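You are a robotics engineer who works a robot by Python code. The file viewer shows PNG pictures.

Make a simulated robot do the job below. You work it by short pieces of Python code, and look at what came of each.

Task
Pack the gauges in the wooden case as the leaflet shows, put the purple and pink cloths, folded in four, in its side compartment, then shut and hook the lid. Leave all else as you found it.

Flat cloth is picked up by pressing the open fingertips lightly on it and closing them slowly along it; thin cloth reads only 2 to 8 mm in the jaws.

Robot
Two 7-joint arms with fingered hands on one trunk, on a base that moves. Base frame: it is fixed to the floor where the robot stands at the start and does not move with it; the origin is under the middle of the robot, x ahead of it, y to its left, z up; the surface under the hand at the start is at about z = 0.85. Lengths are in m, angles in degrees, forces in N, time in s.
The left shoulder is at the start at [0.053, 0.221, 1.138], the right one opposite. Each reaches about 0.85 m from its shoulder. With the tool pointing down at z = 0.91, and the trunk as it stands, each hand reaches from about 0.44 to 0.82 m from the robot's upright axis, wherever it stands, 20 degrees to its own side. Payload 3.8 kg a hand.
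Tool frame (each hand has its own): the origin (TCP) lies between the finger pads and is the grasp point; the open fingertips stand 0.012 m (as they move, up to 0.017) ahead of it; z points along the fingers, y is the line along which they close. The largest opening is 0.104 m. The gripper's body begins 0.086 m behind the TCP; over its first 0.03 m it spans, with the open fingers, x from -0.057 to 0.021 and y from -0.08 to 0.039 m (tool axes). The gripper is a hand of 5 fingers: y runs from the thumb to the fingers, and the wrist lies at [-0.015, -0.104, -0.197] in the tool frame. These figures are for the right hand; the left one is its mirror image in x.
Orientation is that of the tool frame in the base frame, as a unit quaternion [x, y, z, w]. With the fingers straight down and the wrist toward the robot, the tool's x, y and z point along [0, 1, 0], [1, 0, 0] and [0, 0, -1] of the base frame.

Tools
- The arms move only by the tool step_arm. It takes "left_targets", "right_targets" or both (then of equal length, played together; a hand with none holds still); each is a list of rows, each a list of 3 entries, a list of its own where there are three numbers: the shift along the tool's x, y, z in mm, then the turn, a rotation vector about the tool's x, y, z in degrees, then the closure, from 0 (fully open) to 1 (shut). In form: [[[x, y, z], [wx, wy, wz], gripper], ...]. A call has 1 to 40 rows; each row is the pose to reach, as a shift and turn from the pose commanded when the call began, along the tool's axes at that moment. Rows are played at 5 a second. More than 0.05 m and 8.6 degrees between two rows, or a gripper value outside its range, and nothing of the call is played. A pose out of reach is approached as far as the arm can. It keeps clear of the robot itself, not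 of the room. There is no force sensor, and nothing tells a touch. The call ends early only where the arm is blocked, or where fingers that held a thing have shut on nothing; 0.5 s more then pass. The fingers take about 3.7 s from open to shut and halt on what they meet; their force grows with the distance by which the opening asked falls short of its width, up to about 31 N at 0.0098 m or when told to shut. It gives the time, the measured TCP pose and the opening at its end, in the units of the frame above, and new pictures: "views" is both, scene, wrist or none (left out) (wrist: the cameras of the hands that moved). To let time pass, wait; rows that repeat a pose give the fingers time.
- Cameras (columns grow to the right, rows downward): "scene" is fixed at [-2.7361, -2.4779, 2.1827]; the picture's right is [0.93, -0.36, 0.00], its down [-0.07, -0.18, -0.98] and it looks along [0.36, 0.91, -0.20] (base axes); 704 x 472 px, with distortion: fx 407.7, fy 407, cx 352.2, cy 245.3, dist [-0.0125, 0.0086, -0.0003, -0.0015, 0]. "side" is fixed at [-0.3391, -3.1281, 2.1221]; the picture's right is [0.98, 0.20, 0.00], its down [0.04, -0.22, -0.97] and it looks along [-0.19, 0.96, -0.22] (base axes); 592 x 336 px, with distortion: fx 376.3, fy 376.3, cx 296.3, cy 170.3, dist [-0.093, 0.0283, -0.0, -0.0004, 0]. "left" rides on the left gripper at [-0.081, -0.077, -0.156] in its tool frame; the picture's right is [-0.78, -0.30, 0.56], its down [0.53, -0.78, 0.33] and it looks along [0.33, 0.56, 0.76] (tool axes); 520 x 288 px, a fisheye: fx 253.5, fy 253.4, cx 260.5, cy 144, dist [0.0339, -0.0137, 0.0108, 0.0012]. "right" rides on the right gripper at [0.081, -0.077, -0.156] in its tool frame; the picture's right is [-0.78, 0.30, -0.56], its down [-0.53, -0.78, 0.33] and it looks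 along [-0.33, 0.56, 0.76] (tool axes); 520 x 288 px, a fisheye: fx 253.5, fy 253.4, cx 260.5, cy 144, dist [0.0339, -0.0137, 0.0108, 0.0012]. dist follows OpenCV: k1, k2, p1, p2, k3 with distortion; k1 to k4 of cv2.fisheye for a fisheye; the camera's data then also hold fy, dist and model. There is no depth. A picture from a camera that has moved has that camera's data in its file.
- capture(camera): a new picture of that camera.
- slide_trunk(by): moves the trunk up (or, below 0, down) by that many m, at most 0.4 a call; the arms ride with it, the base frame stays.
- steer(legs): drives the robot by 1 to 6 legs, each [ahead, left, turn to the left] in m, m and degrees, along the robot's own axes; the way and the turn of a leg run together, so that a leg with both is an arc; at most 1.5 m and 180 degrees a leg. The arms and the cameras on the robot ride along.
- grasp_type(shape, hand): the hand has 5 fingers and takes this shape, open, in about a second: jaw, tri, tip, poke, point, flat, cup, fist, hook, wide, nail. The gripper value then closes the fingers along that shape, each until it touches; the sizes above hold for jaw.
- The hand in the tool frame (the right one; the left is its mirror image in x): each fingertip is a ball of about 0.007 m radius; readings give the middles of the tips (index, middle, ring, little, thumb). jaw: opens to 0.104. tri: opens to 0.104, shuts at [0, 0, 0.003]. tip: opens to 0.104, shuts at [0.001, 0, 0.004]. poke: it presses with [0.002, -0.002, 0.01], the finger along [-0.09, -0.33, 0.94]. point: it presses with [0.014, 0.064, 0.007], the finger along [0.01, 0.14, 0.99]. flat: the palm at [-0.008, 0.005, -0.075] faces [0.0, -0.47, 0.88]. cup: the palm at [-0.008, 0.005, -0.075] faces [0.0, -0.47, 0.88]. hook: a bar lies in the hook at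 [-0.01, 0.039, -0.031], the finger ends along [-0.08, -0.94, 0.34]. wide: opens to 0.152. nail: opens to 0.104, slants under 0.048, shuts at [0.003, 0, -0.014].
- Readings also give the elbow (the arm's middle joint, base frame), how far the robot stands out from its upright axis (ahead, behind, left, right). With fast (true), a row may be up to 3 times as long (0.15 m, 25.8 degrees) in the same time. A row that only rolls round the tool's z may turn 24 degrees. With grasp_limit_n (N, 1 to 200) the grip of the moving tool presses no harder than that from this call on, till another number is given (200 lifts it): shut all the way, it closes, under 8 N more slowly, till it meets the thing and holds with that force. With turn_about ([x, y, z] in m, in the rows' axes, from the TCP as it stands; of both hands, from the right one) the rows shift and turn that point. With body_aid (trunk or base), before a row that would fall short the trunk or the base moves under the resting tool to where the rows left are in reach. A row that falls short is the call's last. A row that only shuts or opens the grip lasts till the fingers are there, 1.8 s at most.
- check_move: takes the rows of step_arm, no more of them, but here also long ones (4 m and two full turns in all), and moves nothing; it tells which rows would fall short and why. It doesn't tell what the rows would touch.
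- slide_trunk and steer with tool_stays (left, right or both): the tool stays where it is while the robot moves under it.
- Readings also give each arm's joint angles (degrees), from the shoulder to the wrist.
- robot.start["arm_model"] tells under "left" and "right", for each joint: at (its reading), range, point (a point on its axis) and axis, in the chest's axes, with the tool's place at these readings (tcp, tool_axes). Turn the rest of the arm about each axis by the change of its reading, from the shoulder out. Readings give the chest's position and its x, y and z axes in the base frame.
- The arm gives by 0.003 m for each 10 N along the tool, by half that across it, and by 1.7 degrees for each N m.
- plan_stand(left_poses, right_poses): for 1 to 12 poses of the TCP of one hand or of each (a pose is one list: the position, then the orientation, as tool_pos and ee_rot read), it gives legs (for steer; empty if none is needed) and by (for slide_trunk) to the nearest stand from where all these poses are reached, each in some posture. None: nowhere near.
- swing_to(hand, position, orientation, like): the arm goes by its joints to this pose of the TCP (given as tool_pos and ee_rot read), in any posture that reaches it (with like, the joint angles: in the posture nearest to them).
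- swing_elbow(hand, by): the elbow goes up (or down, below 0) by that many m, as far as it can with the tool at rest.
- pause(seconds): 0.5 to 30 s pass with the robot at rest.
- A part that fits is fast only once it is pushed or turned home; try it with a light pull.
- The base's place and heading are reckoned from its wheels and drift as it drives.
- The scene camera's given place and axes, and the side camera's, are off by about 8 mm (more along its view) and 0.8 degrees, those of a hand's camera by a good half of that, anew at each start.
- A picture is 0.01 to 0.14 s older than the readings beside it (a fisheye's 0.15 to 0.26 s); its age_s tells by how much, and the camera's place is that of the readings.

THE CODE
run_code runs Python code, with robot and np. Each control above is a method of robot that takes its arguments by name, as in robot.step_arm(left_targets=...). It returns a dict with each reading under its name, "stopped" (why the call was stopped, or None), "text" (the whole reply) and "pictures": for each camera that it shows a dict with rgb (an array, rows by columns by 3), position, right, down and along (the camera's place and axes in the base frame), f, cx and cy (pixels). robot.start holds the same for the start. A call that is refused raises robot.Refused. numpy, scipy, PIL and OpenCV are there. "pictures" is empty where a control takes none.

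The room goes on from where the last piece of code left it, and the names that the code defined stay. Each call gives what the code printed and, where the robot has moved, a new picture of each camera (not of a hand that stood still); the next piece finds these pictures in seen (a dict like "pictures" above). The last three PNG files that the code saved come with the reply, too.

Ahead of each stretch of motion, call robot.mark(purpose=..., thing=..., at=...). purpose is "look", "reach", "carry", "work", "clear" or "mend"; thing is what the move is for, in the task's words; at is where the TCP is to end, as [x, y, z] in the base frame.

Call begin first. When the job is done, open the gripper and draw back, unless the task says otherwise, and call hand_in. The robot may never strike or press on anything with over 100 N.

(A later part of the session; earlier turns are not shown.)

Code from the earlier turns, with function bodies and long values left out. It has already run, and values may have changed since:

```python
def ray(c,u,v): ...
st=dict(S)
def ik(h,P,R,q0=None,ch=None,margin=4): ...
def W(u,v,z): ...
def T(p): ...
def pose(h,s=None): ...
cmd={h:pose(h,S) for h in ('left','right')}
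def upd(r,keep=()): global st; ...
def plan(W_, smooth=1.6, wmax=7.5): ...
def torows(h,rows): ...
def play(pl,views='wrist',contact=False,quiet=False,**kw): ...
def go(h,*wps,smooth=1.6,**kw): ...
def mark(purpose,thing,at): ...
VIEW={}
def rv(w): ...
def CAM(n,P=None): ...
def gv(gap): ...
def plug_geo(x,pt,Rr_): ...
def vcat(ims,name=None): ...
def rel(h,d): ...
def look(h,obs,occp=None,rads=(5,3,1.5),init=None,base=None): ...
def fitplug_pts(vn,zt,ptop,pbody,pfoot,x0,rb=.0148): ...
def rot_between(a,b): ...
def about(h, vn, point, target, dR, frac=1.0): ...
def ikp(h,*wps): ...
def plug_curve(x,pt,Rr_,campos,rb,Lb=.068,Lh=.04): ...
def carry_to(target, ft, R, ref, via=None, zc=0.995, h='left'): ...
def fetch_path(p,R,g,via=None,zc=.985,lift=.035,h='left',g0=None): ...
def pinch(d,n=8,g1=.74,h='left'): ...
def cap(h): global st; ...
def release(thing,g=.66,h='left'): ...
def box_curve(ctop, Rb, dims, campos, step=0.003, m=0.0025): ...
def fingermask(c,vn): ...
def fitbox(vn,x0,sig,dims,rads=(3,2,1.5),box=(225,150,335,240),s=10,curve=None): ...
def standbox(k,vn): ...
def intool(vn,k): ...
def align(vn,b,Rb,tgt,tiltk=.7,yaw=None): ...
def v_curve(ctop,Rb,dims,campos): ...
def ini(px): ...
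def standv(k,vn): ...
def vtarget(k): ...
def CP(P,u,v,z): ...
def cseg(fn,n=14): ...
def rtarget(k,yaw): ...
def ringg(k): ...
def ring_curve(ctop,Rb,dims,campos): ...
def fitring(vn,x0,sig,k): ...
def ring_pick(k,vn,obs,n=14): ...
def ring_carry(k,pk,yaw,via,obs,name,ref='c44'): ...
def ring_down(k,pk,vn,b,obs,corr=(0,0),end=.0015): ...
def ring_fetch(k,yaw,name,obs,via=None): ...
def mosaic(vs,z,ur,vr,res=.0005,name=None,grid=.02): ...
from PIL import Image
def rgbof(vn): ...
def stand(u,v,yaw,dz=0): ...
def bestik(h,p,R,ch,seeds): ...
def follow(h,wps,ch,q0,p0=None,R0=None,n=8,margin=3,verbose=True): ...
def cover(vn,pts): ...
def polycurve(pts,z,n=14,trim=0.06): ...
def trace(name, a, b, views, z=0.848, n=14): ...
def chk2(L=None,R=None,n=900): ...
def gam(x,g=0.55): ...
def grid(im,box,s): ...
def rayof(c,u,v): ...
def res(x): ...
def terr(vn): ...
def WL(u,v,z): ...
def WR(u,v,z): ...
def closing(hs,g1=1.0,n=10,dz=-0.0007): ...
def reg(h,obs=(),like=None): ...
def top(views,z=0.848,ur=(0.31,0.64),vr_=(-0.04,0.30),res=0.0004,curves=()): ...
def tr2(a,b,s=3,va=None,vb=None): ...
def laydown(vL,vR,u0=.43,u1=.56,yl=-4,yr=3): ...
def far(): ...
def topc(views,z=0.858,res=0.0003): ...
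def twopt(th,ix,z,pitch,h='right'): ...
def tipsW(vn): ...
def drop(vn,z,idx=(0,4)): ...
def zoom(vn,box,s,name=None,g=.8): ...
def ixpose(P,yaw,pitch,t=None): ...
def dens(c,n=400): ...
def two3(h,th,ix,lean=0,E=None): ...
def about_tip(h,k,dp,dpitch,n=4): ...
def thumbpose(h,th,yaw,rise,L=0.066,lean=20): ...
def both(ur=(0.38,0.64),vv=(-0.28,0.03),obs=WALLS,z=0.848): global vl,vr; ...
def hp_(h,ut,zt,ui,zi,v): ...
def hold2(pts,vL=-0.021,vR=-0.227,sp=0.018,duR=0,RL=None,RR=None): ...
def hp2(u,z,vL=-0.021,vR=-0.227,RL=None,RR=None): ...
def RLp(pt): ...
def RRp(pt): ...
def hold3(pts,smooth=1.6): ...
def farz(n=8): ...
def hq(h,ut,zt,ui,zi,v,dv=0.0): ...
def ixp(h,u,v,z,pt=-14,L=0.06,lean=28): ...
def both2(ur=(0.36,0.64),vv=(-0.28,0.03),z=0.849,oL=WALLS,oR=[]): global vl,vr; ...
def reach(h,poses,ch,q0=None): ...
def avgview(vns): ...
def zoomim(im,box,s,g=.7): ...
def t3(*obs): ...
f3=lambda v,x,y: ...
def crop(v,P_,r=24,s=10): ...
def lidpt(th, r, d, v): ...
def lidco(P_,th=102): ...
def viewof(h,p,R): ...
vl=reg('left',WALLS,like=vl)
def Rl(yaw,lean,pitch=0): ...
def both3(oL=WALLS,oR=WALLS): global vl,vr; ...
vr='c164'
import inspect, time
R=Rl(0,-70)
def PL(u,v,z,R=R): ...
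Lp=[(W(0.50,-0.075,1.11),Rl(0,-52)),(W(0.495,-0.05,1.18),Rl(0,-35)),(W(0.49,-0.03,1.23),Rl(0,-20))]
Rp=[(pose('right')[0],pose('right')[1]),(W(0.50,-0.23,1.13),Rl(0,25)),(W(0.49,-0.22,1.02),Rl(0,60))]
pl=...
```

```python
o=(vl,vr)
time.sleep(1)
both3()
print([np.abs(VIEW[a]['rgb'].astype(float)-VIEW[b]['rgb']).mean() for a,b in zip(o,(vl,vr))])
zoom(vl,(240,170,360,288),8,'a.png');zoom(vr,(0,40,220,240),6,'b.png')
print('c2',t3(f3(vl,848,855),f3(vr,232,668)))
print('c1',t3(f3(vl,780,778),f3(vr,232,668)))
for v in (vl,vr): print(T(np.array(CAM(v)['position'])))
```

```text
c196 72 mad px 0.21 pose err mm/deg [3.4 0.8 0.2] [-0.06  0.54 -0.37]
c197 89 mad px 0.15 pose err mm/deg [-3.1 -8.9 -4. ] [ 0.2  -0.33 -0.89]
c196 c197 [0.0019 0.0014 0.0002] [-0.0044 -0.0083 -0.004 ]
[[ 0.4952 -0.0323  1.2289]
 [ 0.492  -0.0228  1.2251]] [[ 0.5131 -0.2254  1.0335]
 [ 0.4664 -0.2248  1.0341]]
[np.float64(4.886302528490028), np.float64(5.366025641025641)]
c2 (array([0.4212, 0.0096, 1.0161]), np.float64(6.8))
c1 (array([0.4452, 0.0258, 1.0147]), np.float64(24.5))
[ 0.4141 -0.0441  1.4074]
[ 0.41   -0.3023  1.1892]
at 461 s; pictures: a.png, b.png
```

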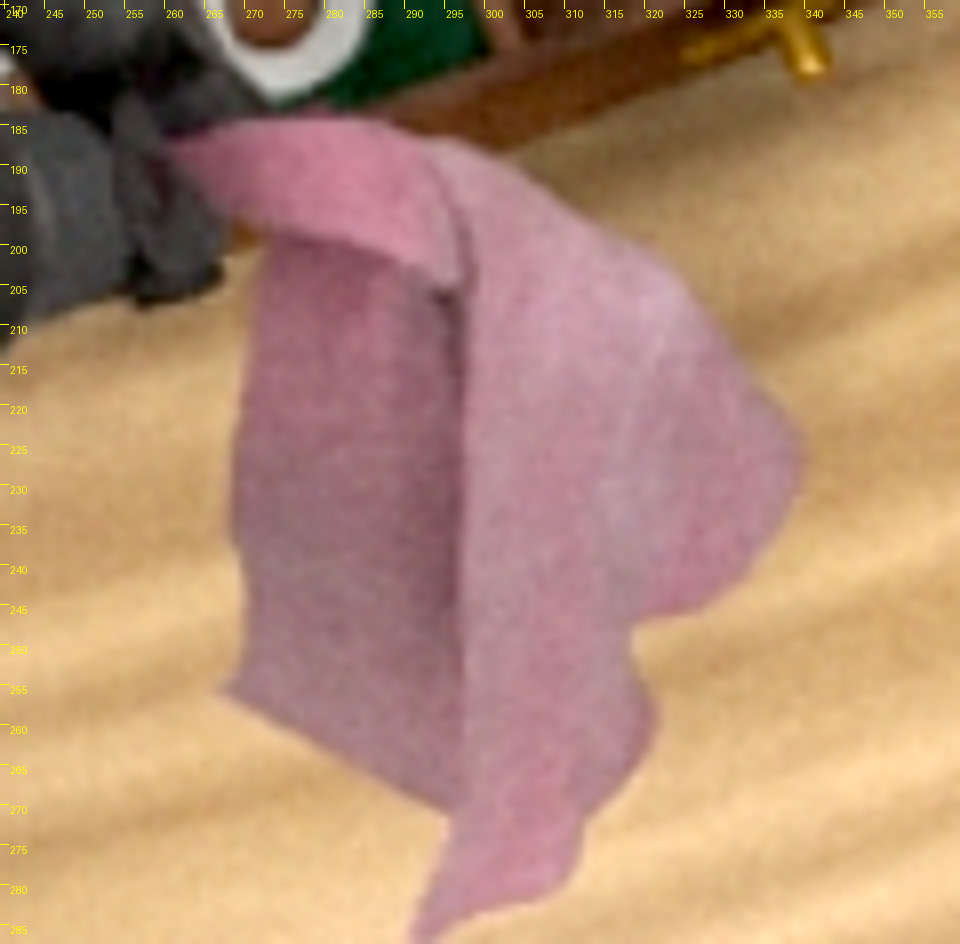

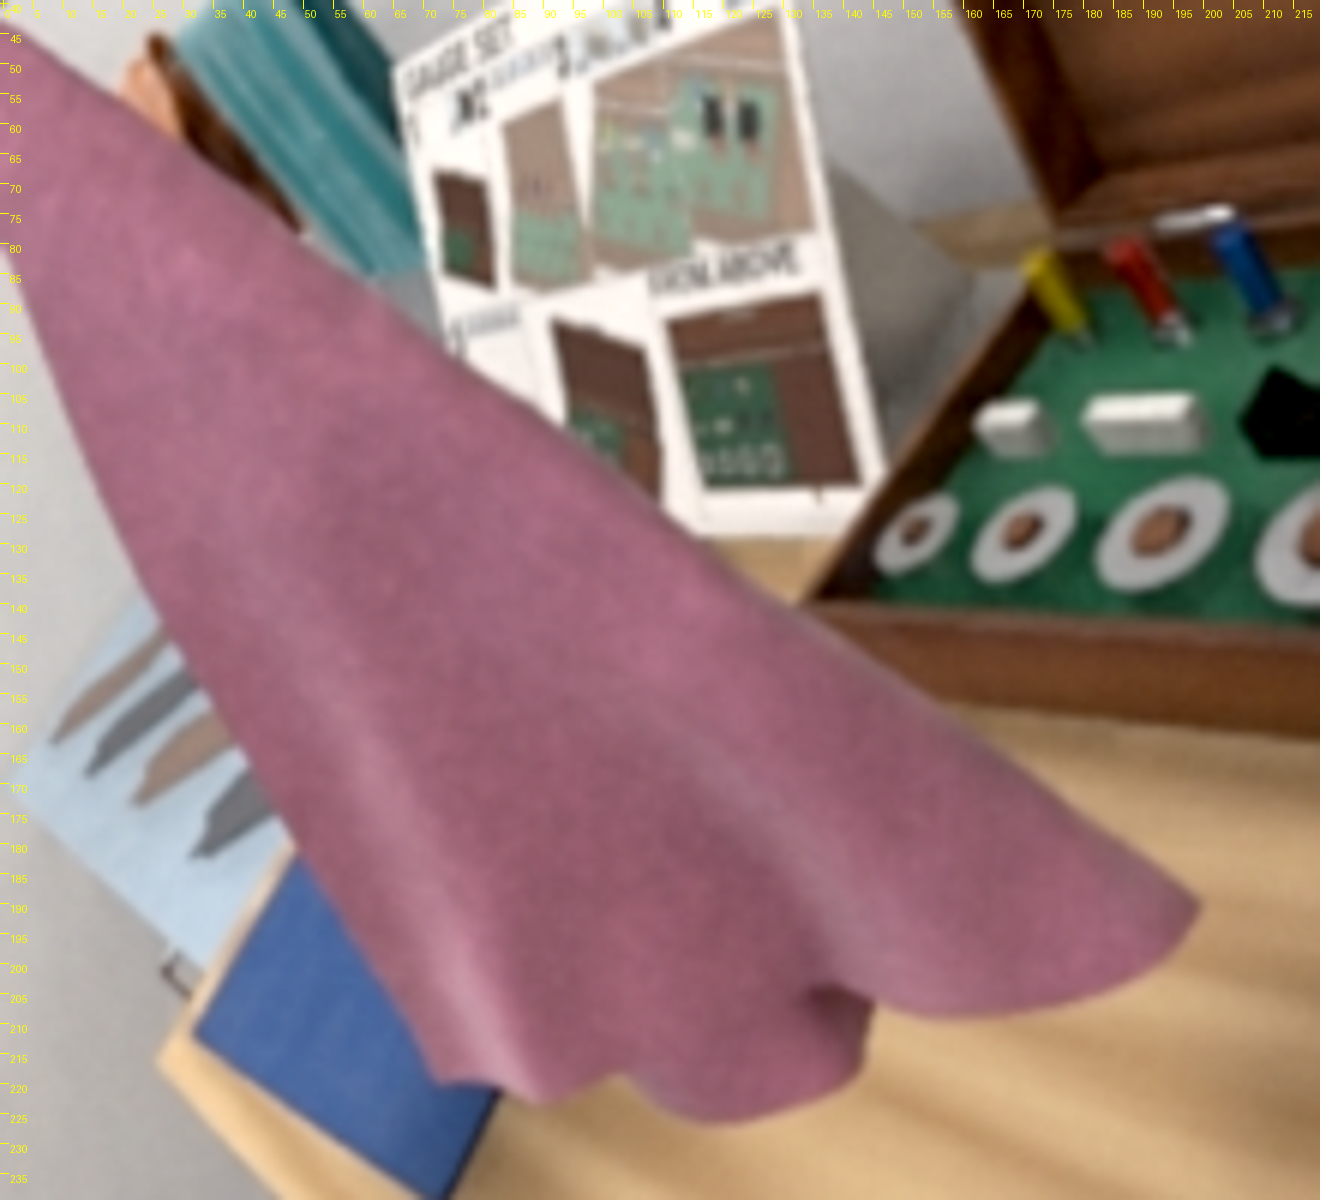

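```python
for h in ('left','right'): print(h,np.round(robot.start['arm_model'][h]['range'],0).tolist())
def ikline(h,wps,q0=None,start=None):
    old=cmd[h]
    if start is not None: cmd[h]=start
    pl=plan({h:[(p,R,None) for p,R in wps]})[h];cmd[h]=old
    q=st[h+'_joint angles'] if q0 is None else q0;worst=0
    for p,R,g in pl:
        q,e,ea=ik(h,p,R,q,margin=2);worst=max(worst,e,ea)
    return round(worst,1),q.round().astype(int).tolist()
for yaw in (20,40,60,80):
    for lean,pitch in ((-22,0),(-22,20),(0,30),(-40,20)):
        print('L',yaw,lean,pitch,ikline('left',[(W(0.55,-0.08,1.23),Rl(yaw,lean,pitch))]))
for yaw in (-20,-40,-60,-80):
    for lean in (55,75):
        print('R',yaw,lean,ikline('right',[(W(0.47,-0.11,1.02),Rl(yaw,lean))]))
```

```text
left [[-66.0, 170.0], [-23.0, 147.0], [-147.0, 147.0], [2.0, 144.0], [-164.0, 164.0], [-115.0, 115.0], [-172.0, 172.0]]
right [[-66.0, 170.0], [-23.0, 147.0], [-147.0, 147.0], [2.0, 144.0], [-164.0, 164.0], [-115.0, 115.0], [-172.0, 172.0]]
L 20 -22 0 (np.float64(0.0), [116, 8, -65, 78, 63, -100, 90])
L 20 -22 20 (np.float64(0.0), [118, 8, -73, 89, 48, -103, 101])
L 20 0 30 (np.float64(0.0), [125, -1, -82, 80, 46, -108, 86])
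L 20 -40 20 (np.float64(0.0), [110, 15, -69, 101, 40, -97, 115])
L 40 -22 0 (np.float64(0.0), [120, 1, -69, 71, 60, -110, 107])
L 40 -22 20 (np.float64(0.0), [125, -3, -81, 75, 52, -113, 113])
L 40 0 30 (np.float64(0.0), [135, -16, -97, 57, 61, -113, 94])
L 40 -40 20 (np.float64(0.0), [116, 4, -75, 90, 39, -113, 128])
L 60 -22 0 (np.float64(0.0), [130, -7, -83, 58, 71, -113, 122])
L 60 -22 20 (np.float64(0.0), [139, -18, -103, 52, 77, -113, 123])
L 60 0 30 (np.float64(20.8), [142, -21, -112, 50, 81, -113, 104])
L 60 -40 20 (np.float64(0.0), [136, -9, -97, 71, 66, -113, 145])
L 80 -22 0 (np.float64(2.0), [140, -21, -107, 37, 96, -113, 130])
L 80 -22 20 (np.float64(22.7), [145, -21, -116, 49, 95, -113, 135])
L 80 0 30 (np.float64(46.8), [147, -21, -121, 51, 97, -113, 115])
L 80 -40 20 (np.float64(11.3), [145, -21, -114, 55, 87, -113, 152])
R -20 55 (np.float64(0.0), [83, 81, -79, 142, 38, -42, 123])
R -20 75 (np.float64(0.0), [73, 85, -83, 141, -9, -24, 169])
R -40 55 (np.float64(22.2), [127, 64, -121, 142, 32, -64, 156])
R -40 75 (np.float64(26.3), [58, 73, -73, 142, -16, -54, 170])
R -60 55 (np.float64(22.2), [104, 49, -99, 142, 29, -103, 170])
R -60 75 (np.float64(33.3), [70, 50, -87, 142, -16, -102, 170])
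R -80 55 (np.float64(22.2), [92, 46, -87, 139, 27, -113, 170])
R -80 75 (np.float64(38.2), [37, 26, -59, 136, -44, -113, 143])
at 461 s; pictures: none, as the robot has not moved
```

```python
time.sleep(1.5)
both3()
zoom(vl,(240,170,360,288),8,'a.png');zoom(vr,(0,40,220,240),6,'b.png')
for yaw in (-60,-90,-110,-130):
    for lean,pitch in ((-22,0),(0,0),(20,0),(0,20),(-22,30)):
        print('L',yaw,lean,pitch,ikline('left',[(W(0.46,-0.03,1.225),Rl(yaw,lean,pitch))]))
for yaw in (0,20,40,60):
    for lean in (55,75):
        print('R',yaw,lean,ikline('right',[(W(0.50,-0.11,1.0),Rl(yaw,lean))]))
```

```text
c198 71 mad px 0.17 pose err mm/deg [2.4 0.8 0.7] [-0.08  0.48 -0.31]
c199 87 mad px 0.16 pose err mm/deg [-3.1 -8.7 -4. ] [ 0.12 -0.33 -0.89]
c198 c199 [0.0009 0.0014 0.0007] [-0.0044 -0.0081 -0.004 ]
[[ 0.4943 -0.0323  1.2293]
 [ 0.491  -0.0228  1.2255]] [[ 0.5131 -0.2251  1.0335]
 [ 0.4664 -0.2246  1.0341]]
L -60 -22 0 (np.float64(0.0), [101, 18, -45, 79, 100, -96, 15])
L -60 0 0 (np.float64(0.0), [107, 20, -52, 88, 90, -95, 12])
L -60 20 0 (np.float64(0.0), [113, 21, -59, 98, 81, -94, 10])
L -60 0 20 (np.float64(0.0), [97, 31, -47, 106, 86, -76, 15])
L -60 -22 30 (np.float64(0.0), [84, 35, -39, 108, 92, -65, 23])
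L -90 -22 0 (np.float64(0.0), [105, 5, -44, 55, 108, -110, -16])
L -90 0 0 (np.float64(0.0), [105, 14, -47, 76, 101, -101, -20])
L -90 20 0 (np.float64(0.0), [106, 21, -50, 93, 93, -91, -21])
L -90 0 20 (np.float64(0.0), [92, 22, -39, 88, 105, -86, -21])
L -90 -22 30 (np.float64(0.0), [85, 19, -33, 83, 112, -84, -10])
L -110 -22 0 (np.float64(0.0), [127, -1, -97, 31, 157, -113, -51])
L -110 0 0 (np.float64(0.0), [106, 8, -45, 64, 106, -109, -40])
L -110 20 0 (np.float64(0.0), [102, 18, -46, 85, 102, -95, -43])
L -110 0 20 (np.float64(0.0), [95, 13, -37, 71, 113, -99, -39])
L -110 -22 30 (np.float64(0.0), [91, 8, -33, 61, 119, -102, -27])
L -130 -22 0 (np.float64(19.4), [130, 1, -103, 39, 162, -113, -66])
L -130 0 0 (np.float64(0.0), [115, 5, -60, 49, 123, -113, -63])
L -130 20 0 (np.float64(0.0), [102, 13, -43, 75, 108, -104, -62])
L -130 0 20 (np.float64(0.0), [103, 4, -42, 49, 122, -113, -58])
L -130 -22 30 (np.float64(3.4), [113, 3, -78, 32, 162, -113, -54])
R 0 55 (np.float64(0.0), [87, 76, -85, 123, 86, -24, 66])
R 0 75 (np.float64(0.0), [65, 77, -72, 119, 151, -10, 5])
R 20 55 (np.float64(0.0), [84, 69, -80, 107, 129, -38, 14])
R 20 75 (np.float64(0.0), [72, 68, -75, 101, 159, -39, -7])
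R 40 55 (np.float64(0.0), [84, 57, -78, 89, 141, -61, -6])
R 40 75 (np.float64(0.0), [77, 54, -76, 80, 158, -66, -10])
R 60 55 (np.float64(0.0), [87, 43, -78, 69, 143, -84, -19])
R 60 75 (np.float64(0.0), [82, 37, -78, 56, 156, -92, -16])
at 461 s; pictures: a.png, b.png
```

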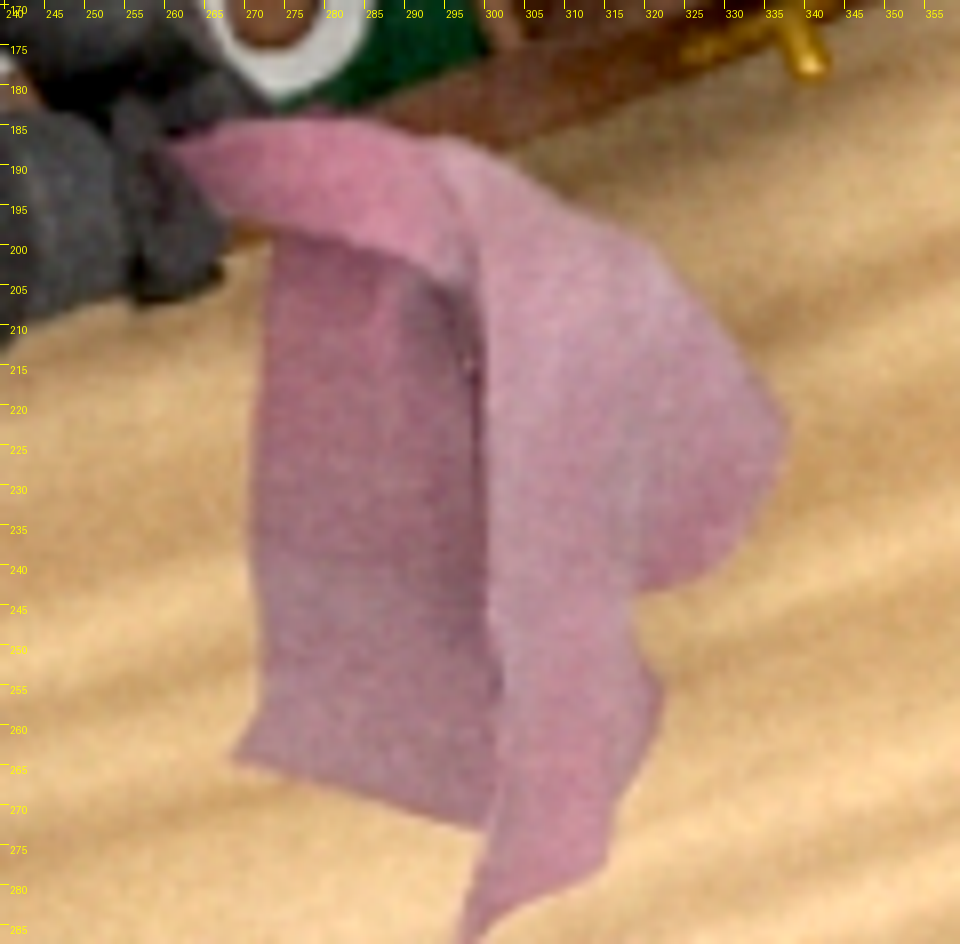

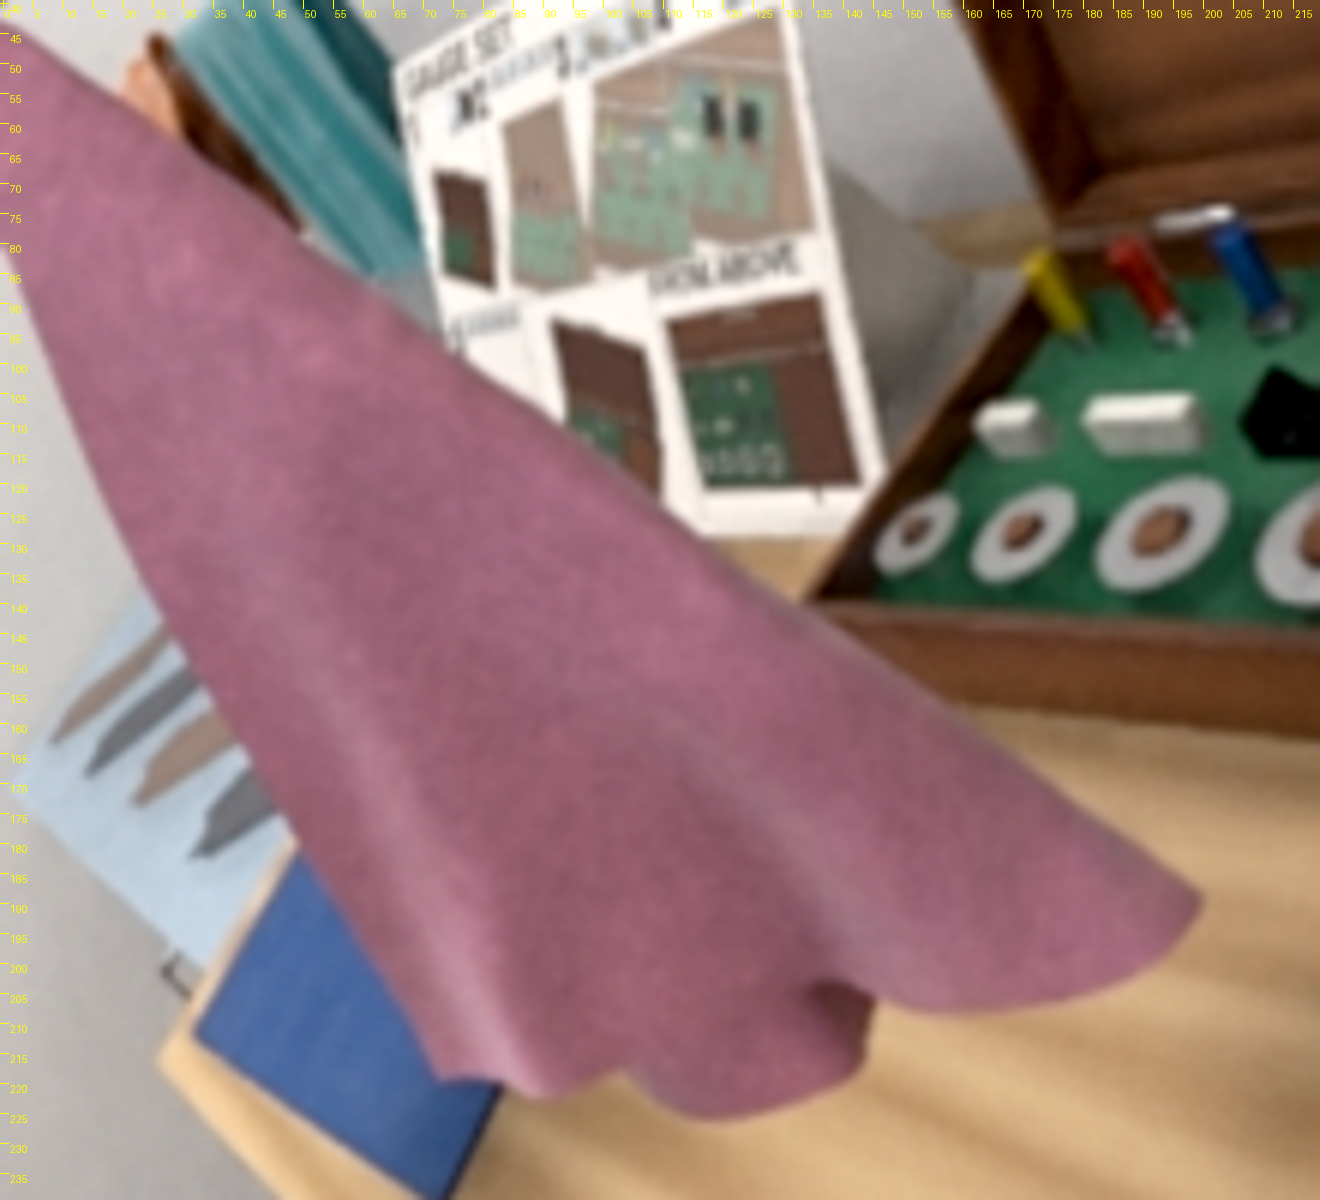

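```python
A_=np.array([0.490,-0.028,1.236])
def ond(vn,x,y,d,A=None):
    A=W(*(A_ if A is None else A));c=CAM(vn);r=ray(c,x,y);r=r/np.linalg.norm(r);o=np.array(c['position'])-A
    b=o@r;t=-b+np.sqrt(max(0,b*b-o@o+d*d));return T(np.array(c['position'])+t*r)
c1=ond(vl,268.5,264.5,0.243);print('c1',c1)
for px in ((285,268),(300,273)):
    for s in (0.03,0.06,0.09):
        q=ond(vl,*px,np.hypot(0.243,s)+0.1*s);print(px,s,q,np.linalg.norm(q-c1).round(3),np.degrees(np.arctan2(*(c1-q)[[1,0]])).round())
c2=ond(vl,298,287,0.243);print('c2',c2,ond(vr,72.5,219.5,0.243),t3((vl,298,287),(vr,72.5,219.5)))
print('ridge',t3((vl,315,277),(vr,90,222)),t3((vl,322,257),(vr,120,226)),t3((vl,338,222),(vr,199.5,190)))
print(np.linalg.norm(t3((vl,298,287),(vr,72.5,219.5))[0]-A_))
```

```text
c1 [0.4685 0.0225 0.9993]
(285, 268) 0.03 [0.4551 0.0004 0.9923] 0.027 59.0
(285, 268) 0.06 [0.4559 0.0013 0.9837] 0.029 59.0
(285, 268) 0.09 [0.4571 0.0026 0.9717] 0.036 60.0
(300, 273) 0.03 [ 0.4391 -0.0192  0.9936] 0.051 55.0
(300, 273) 0.06 [ 0.4396 -0.0187  0.9849] 0.052 55.0
(300, 273) 0.09 [ 0.4404 -0.018   0.9727] 0.056 55.0
c2 [ 0.419  -0.0098  1.0043] [0.4114 0.0279 1.013 ] (array([ 0.4149, -0.0124,  1.0346]), np.float64(2.7))
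ridge (array([ 0.4214, -0.0391,  1.0279]), np.float64(1.8)) (array([ 0.4408, -0.0595,  1.0037]), np.float64(6.8)) (array([ 0.5055, -0.112 ,  0.9637]), np.float64(5.0))
0.21555168950893913
at 461 s; pictures: none, as the robot has not moved
```

```python
for u,z in ((0.44,1.21),(0.42,1.21),(0.46,1.21)):
    for lean in (-15,-8):
        print(u,z,lean,ikline('left',[(W(u,-0.04,z),Rl(-105,lean,3))]))
pl=plan({'left':[(W(0.44,-0.04,1.212),Rl(-105,-10,3),1.0,0.03)],'right':[(W(0.535,-0.135,1.0),Rl(35,62),gv(0.028),0.03)]},smooth=8,wmax=7)
print(len(pl['left']))
t=robot.check_move(**{h+'_targets':torows(h,pl[h]) for h in pl})['text'];print(t[:1500])
```

```text
0.44 1.21 -15 (np.float64(0.0), [102, 5, -44, 61, 110, -110, -27])
0.44 1.21 -8 (np.float64(0.0), [102, 8, -44, 68, 109, -107, -29])
0.42 1.21 -15 (np.float64(0.0), [100, 7, -43, 68, 112, -109, -23])
0.42 1.21 -8 (np.float64(0.0), [100, 10, -44, 74, 110, -106, -25])
0.46 1.21 -15 (np.float64(0.0), [105, 3, -44, 53, 109, -112, -32])
0.46 1.21 -8 (np.float64(0.0), [103, 6, -45, 61, 107, -108, -33])
23
every row is in reach
left fingertips at the last pose, as now bent (base frame): [[0.391, -0.198, 1.208], [0.413, -0.203, 1.266], [0.43, -0.211, 1.272], [0.441, -0.218, 1.275], [0.402, -0.199, 1.208]]
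right fingertips at the last pose, as now bent (base frame): [[0.472, -0.309, 0.999], [0.458, -0.362, 1.015], [0.459, -0.378, 1.004], [0.461, -0.389, 0.997], [0.427, -0.321, 0.999]]
at 461 s; pictures: scene, side
```

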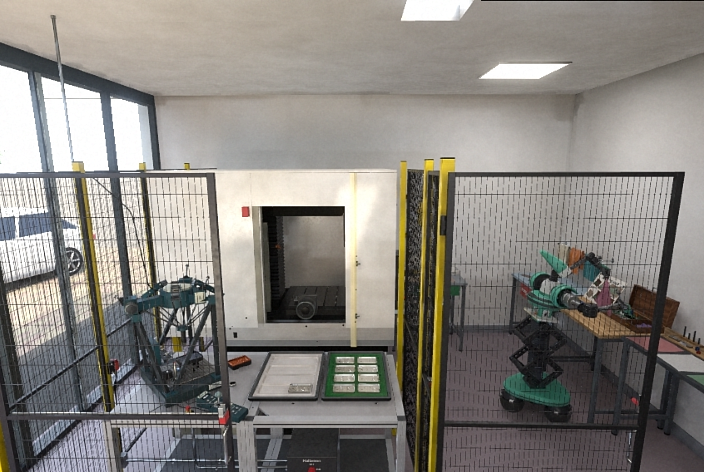

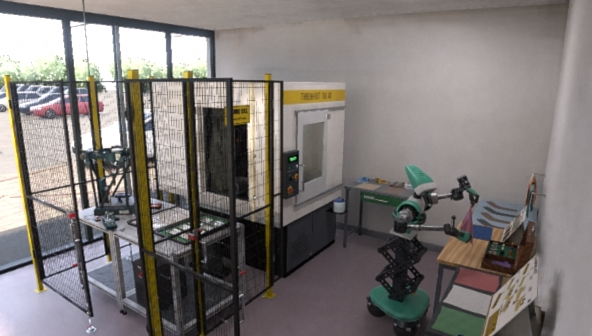

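```python
mark('mend','pink cloth second corner',W(0.535,-0.135,1.0))
r=play(pl,views=None)
time.sleep(2)
both3()
```

```text
left T [ 0.4405 -0.0409  1.2123] yaw,pitch,roll [-104.2    3.1  -10.1] gap 0.0 q [107.8, 11.9, -55.7, 65.8, 119.7, -101.7, -30.9] t 466.3
   err mm [ 0.5 -0.9  0.3] rows 23
right T [ 0.5346 -0.1352  1.0001] yaw,pitch,roll [35.3  0.3 62. ] gap 0.0302 q [80.6, 54.7, -74.2, 78.7, 145.8, -63.7, -7.7] t 466.3
   err mm [-0.4 -0.2  0.1] rows 23
c201 55 mad px 0.17 pose err mm/deg [-1.6 -7.5 -6.1] [ 0.27 -0.06 -1.05]
c200 c201 [0.0009 0.0013 0.0007] [-0.003  -0.0068 -0.0061]
[[ 0.439  -0.0311  1.2125]
 [ 0.4475 -0.0457  1.2101]] [[ 0.5479 -0.1265  0.9925]
 [ 0.5114 -0.1526  0.992 ]]
at 469 s; pictures: scene, right, left, side, a.png, b.png
```

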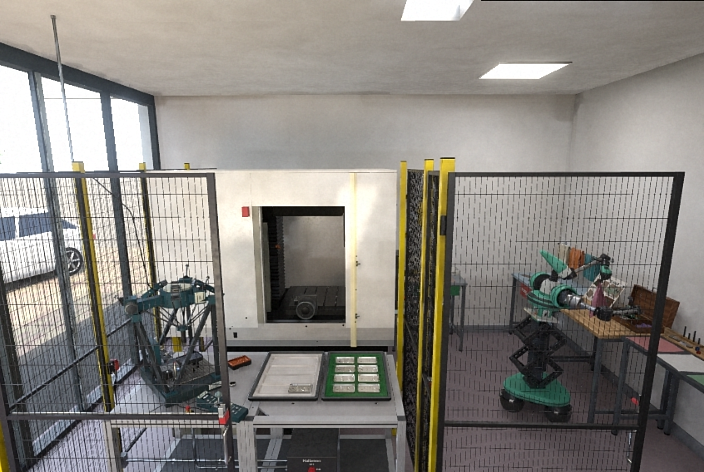

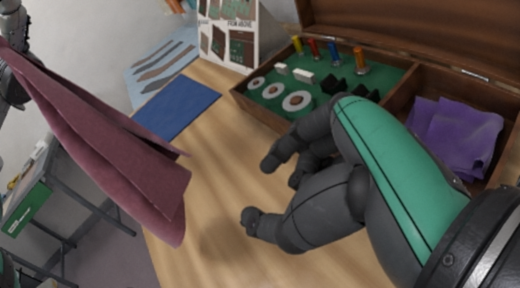

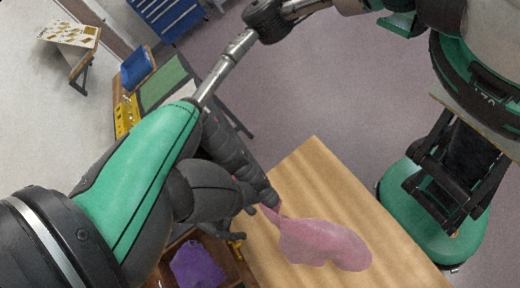

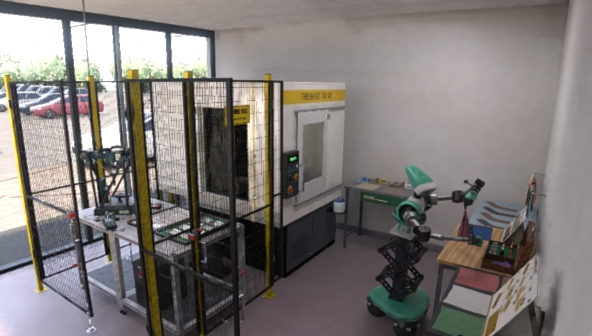

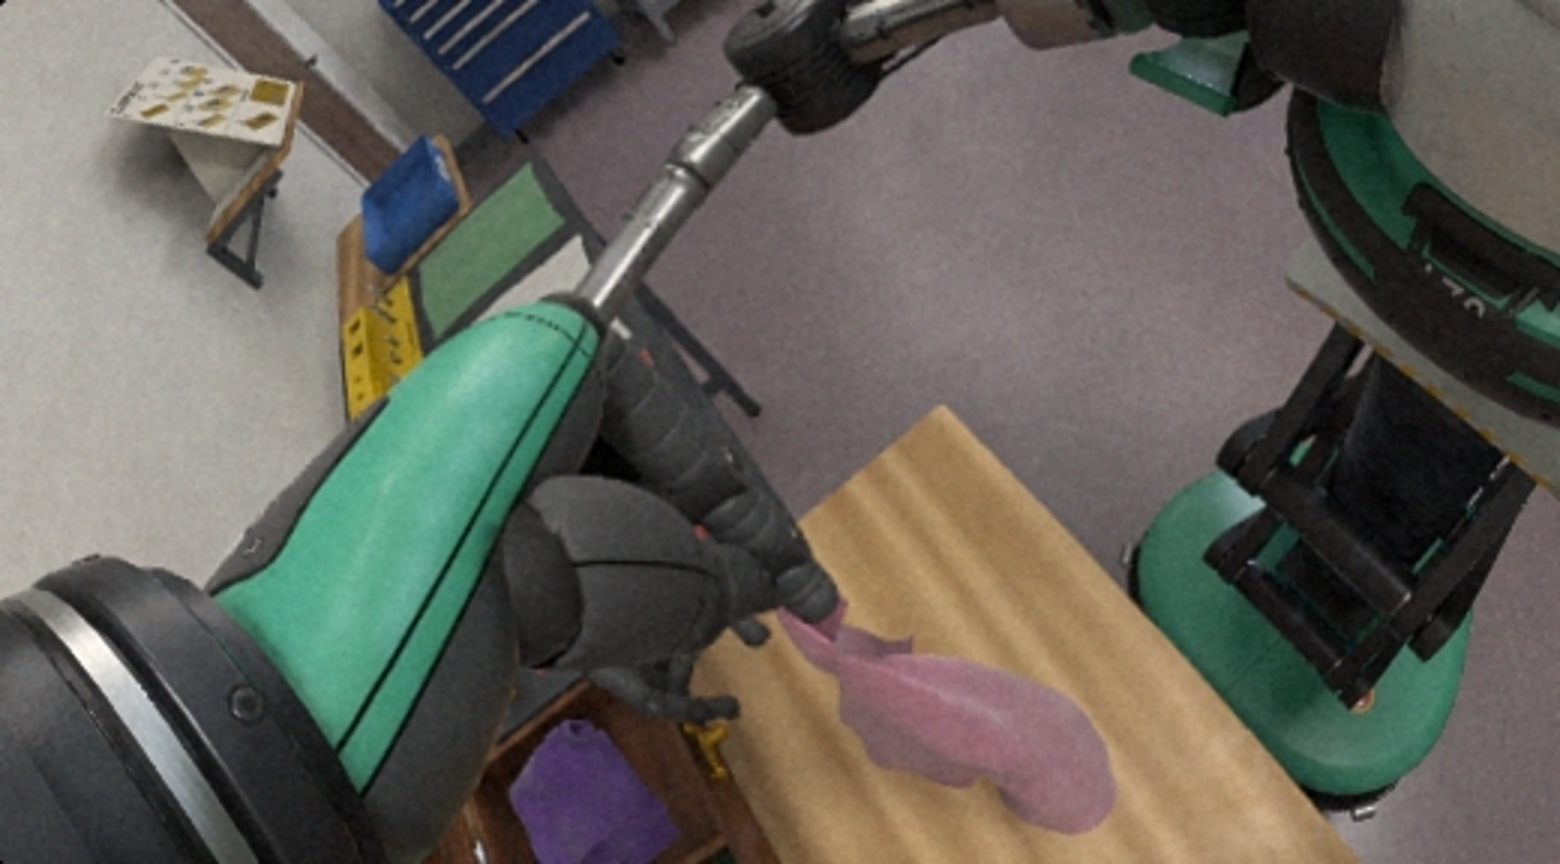

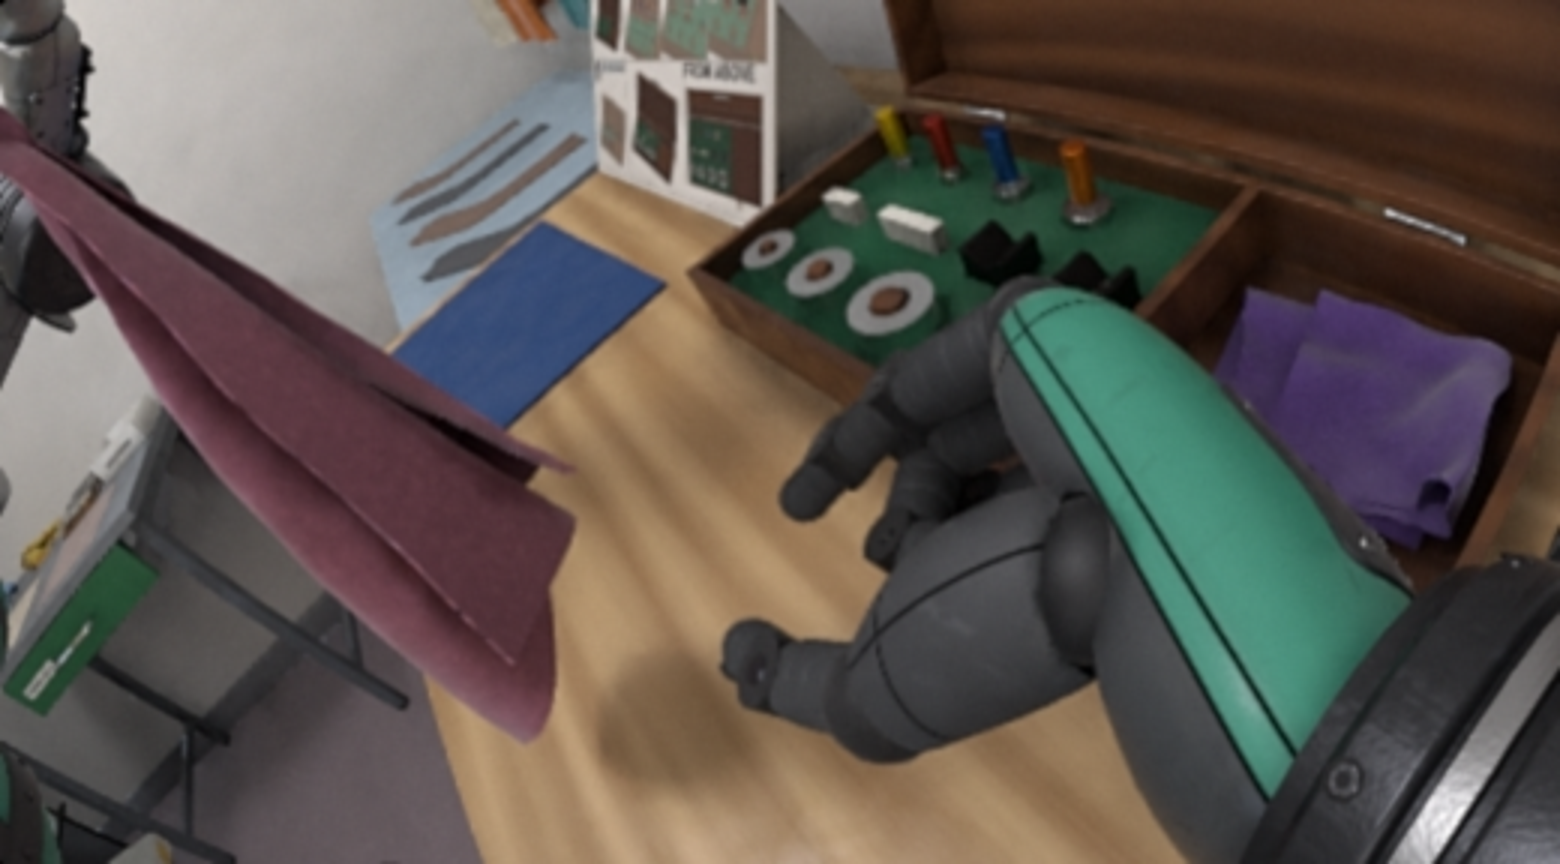

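```python
print(st['left_fingertips'])
time.sleep(1.5)
both3()
print(st['left_fingertips'],st['t'])
zoom(vl,(235,175,385,288),8,'a.png');zoom(vr,(60,100,220,260),7,'b.png')
for v in (vl,vr): print(T(np.array(CAM(v)['position'])))
```

```text
[[-0.0044, -0.0076, 0.0009], [0.0091, 0.0, -0.0578], [0.0243, -0.0039, -0.0667], [0.0374, -0.0044, -0.0708], [0.0078, 0.0042, 0.0018]]
c203 55 mad px 0.12 pose err mm/deg [-1.1 -7.3 -6.3] [ 0.26 -0.01 -1.07]
c202 c203 [0.0009 0.0013 0.0007] [-0.0025 -0.0067 -0.0063]
[[ 0.439  -0.0311  1.2125]
 [ 0.4475 -0.0457  1.2101]] [[ 0.5483 -0.1264  0.9923]
 [ 0.5119 -0.1524  0.9918]]
[[-0.0044, -0.0076, 0.0009], [0.0091, 0.0, -0.0578], [0.0243, -0.0039, -0.0667], [0.0374, -0.0044, -0.0708], [0.0078, 0.0042, 0.0018]] 466.3
[0.414  0.0599 1.377 ]
[ 0.519  -0.2646  1.1368]
at 472 s; pictures: a.png, b.png
```

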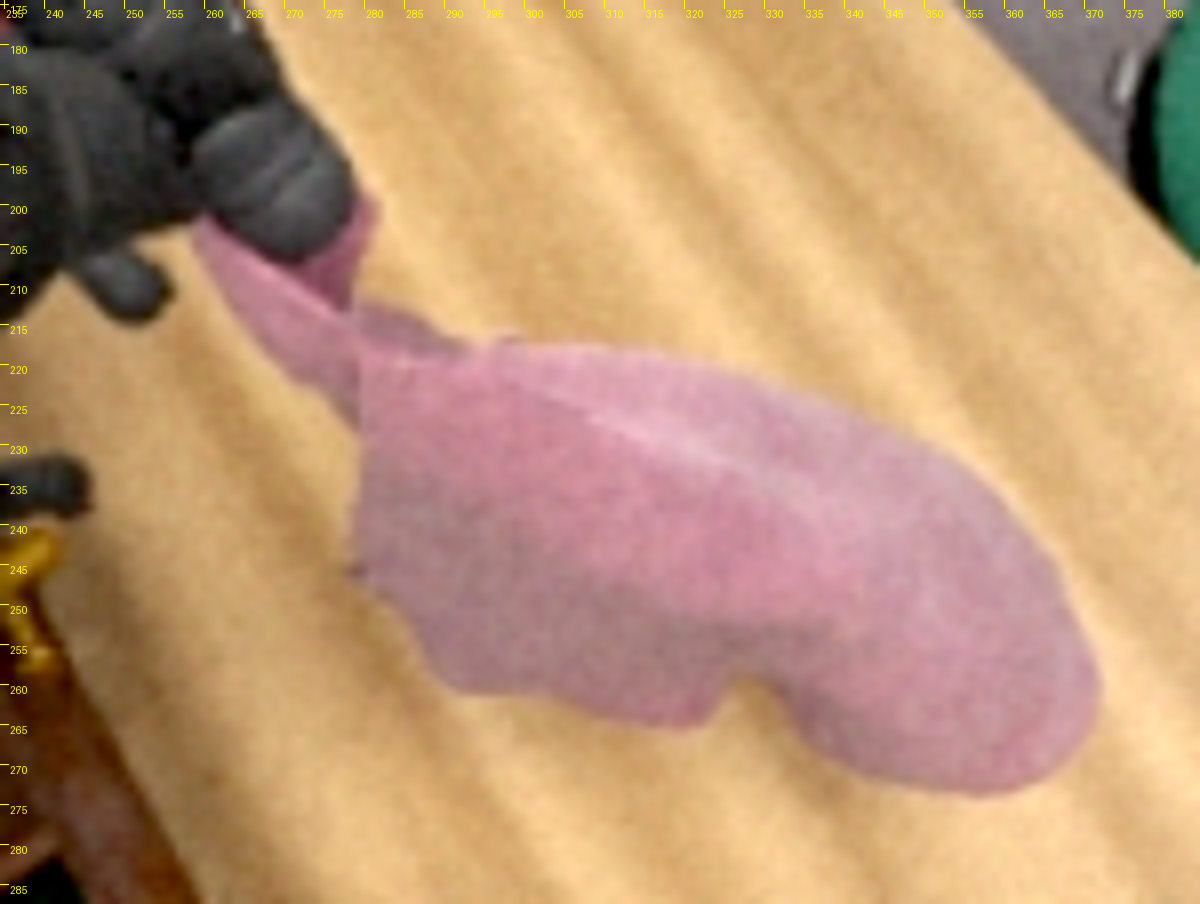

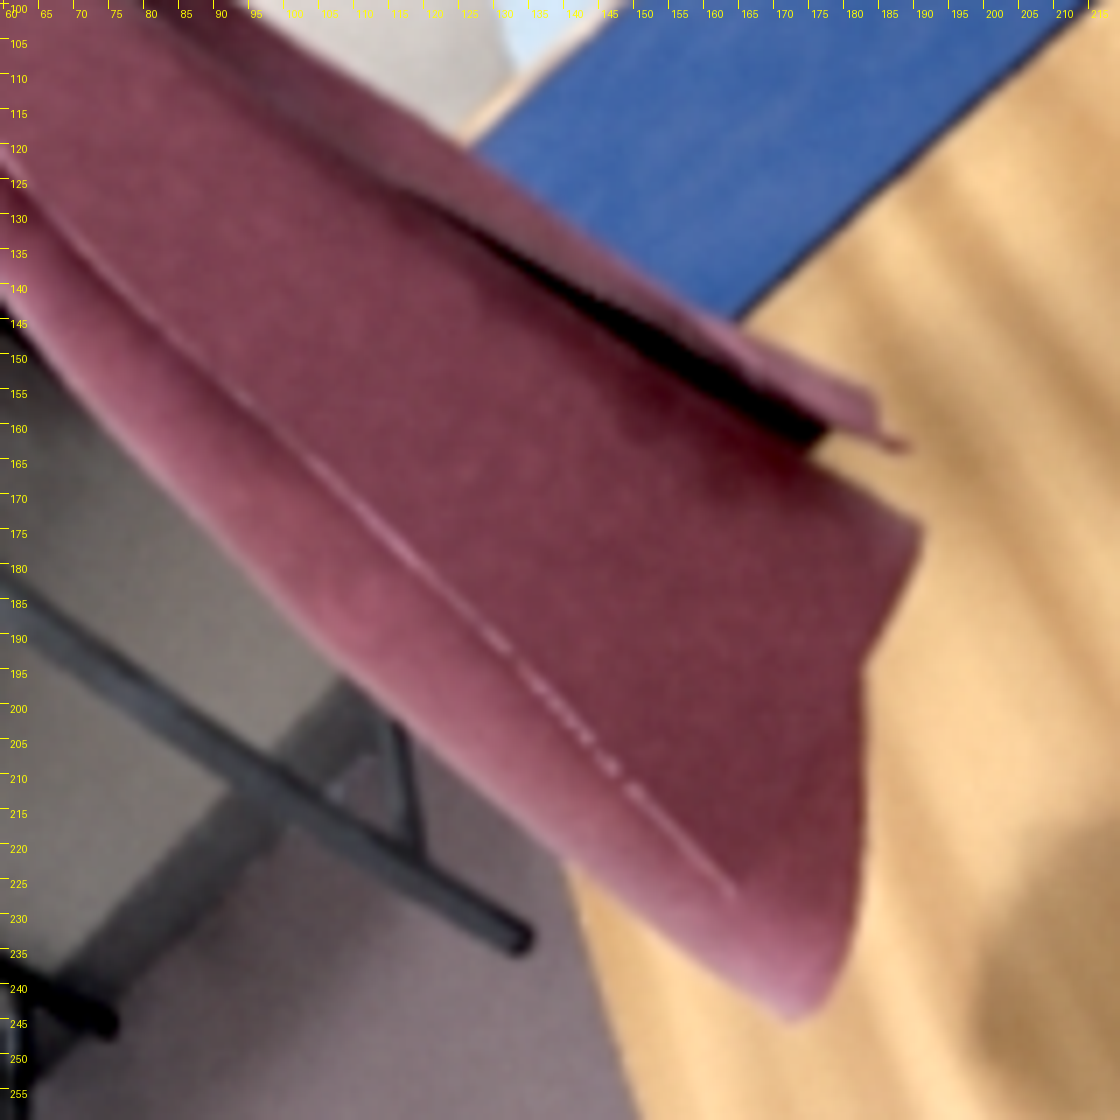

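```python
print('c2',t3((vl,277,246),(vr,190,163.5)),'c1',t3((vl,298,217),(vr,164.5,227)))
r=robot.pause(seconds=3);old=dict(cmd);upd(r);cmd.update(old)
print(st['left_fingertips'])
ims=[]
for i in range(4):
    both3()
    ims.append(np.hstack([np.array(zoom(vl,(245,185,385,288),4)),np.array(zoom(vr,(110,140,210,243),4))]))
Image.fromarray(np.vstack(ims)).save('c.png')
zoom(vl,(235,175,385,288),8,'a.png');zoom(vr,(60,100,220,260),7,'b.png')
```

```text
c2 (array([ 0.5022, -0.0701,  1.0047]), np.float64(3.5)) c1 (array([ 0.4493, -0.0949,  0.9898]), np.float64(5.1))
[[-0.0044, -0.0076, 0.0009], [0.0091, 0.0, -0.0578], [0.0243, -0.0039, -0.0667], [0.0374, -0.0044, -0.0708], [0.0078, 0.0042, 0.0018]]
c205 54 mad px 0.13 pose err mm/deg [-1.1 -6.9 -6.2] [ 0.24 -0.   -1.01]
c204 c205 [0.0009 0.0013 0.0007] [-0.0026 -0.0063 -0.0062]
[[ 0.4386 -0.0311  1.212 ]
 [ 0.4469 -0.0457  1.2096]] [[ 0.5486 -0.1263  0.9925]
 [ 0.5121 -0.1524  0.9921]]
c207 55 mad px 0.16 pose err mm/deg [-1.1 -7.  -6.2] [ 0.21  0.01 -0.99]
c206 c207 [0.0009 0.0013 0.0007] [-0.0025 -0.0063 -0.0062]
[[ 0.4386 -0.0311  1.212 ]
 [ 0.4469 -0.0457  1.2096]] [[ 0.5486 -0.1264  0.9925]
 [ 0.5122 -0.1524  0.9921]]
c209 55 mad px 0.13 pose err mm/deg [-1.  -6.9 -6.1] [ 0.2   0.02 -0.99]
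c208 c209 [0.0009 0.0013 0.0007] [-0.0024 -0.0063 -0.0061]
[[ 0.4386 -0.0311  1.212 ]
 [ 0.4469 -0.0457  1.2096]] [[ 0.5487 -0.1263  0.9925]
 [ 0.5122 -0.1524  0.9921]]
c211 54 mad px 0.14 pose err mm/deg [-1.1 -6.9 -6.1] [ 0.22  0.02 -0.99]
c210 c211 [0.0009 0.0013 0.0007] [-0.0025 -0.0063 -0.0061]
[[ 0.4386 -0.0311  1.212 ]
 [ 0.4469 -0.0457  1.2096]] [[ 0.5486 -0.1264  0.9926]
 [ 0.5122 -0.1524  0.9922]]
at 475 s; pictures: scene, side, c.png, a.png, b.png
```

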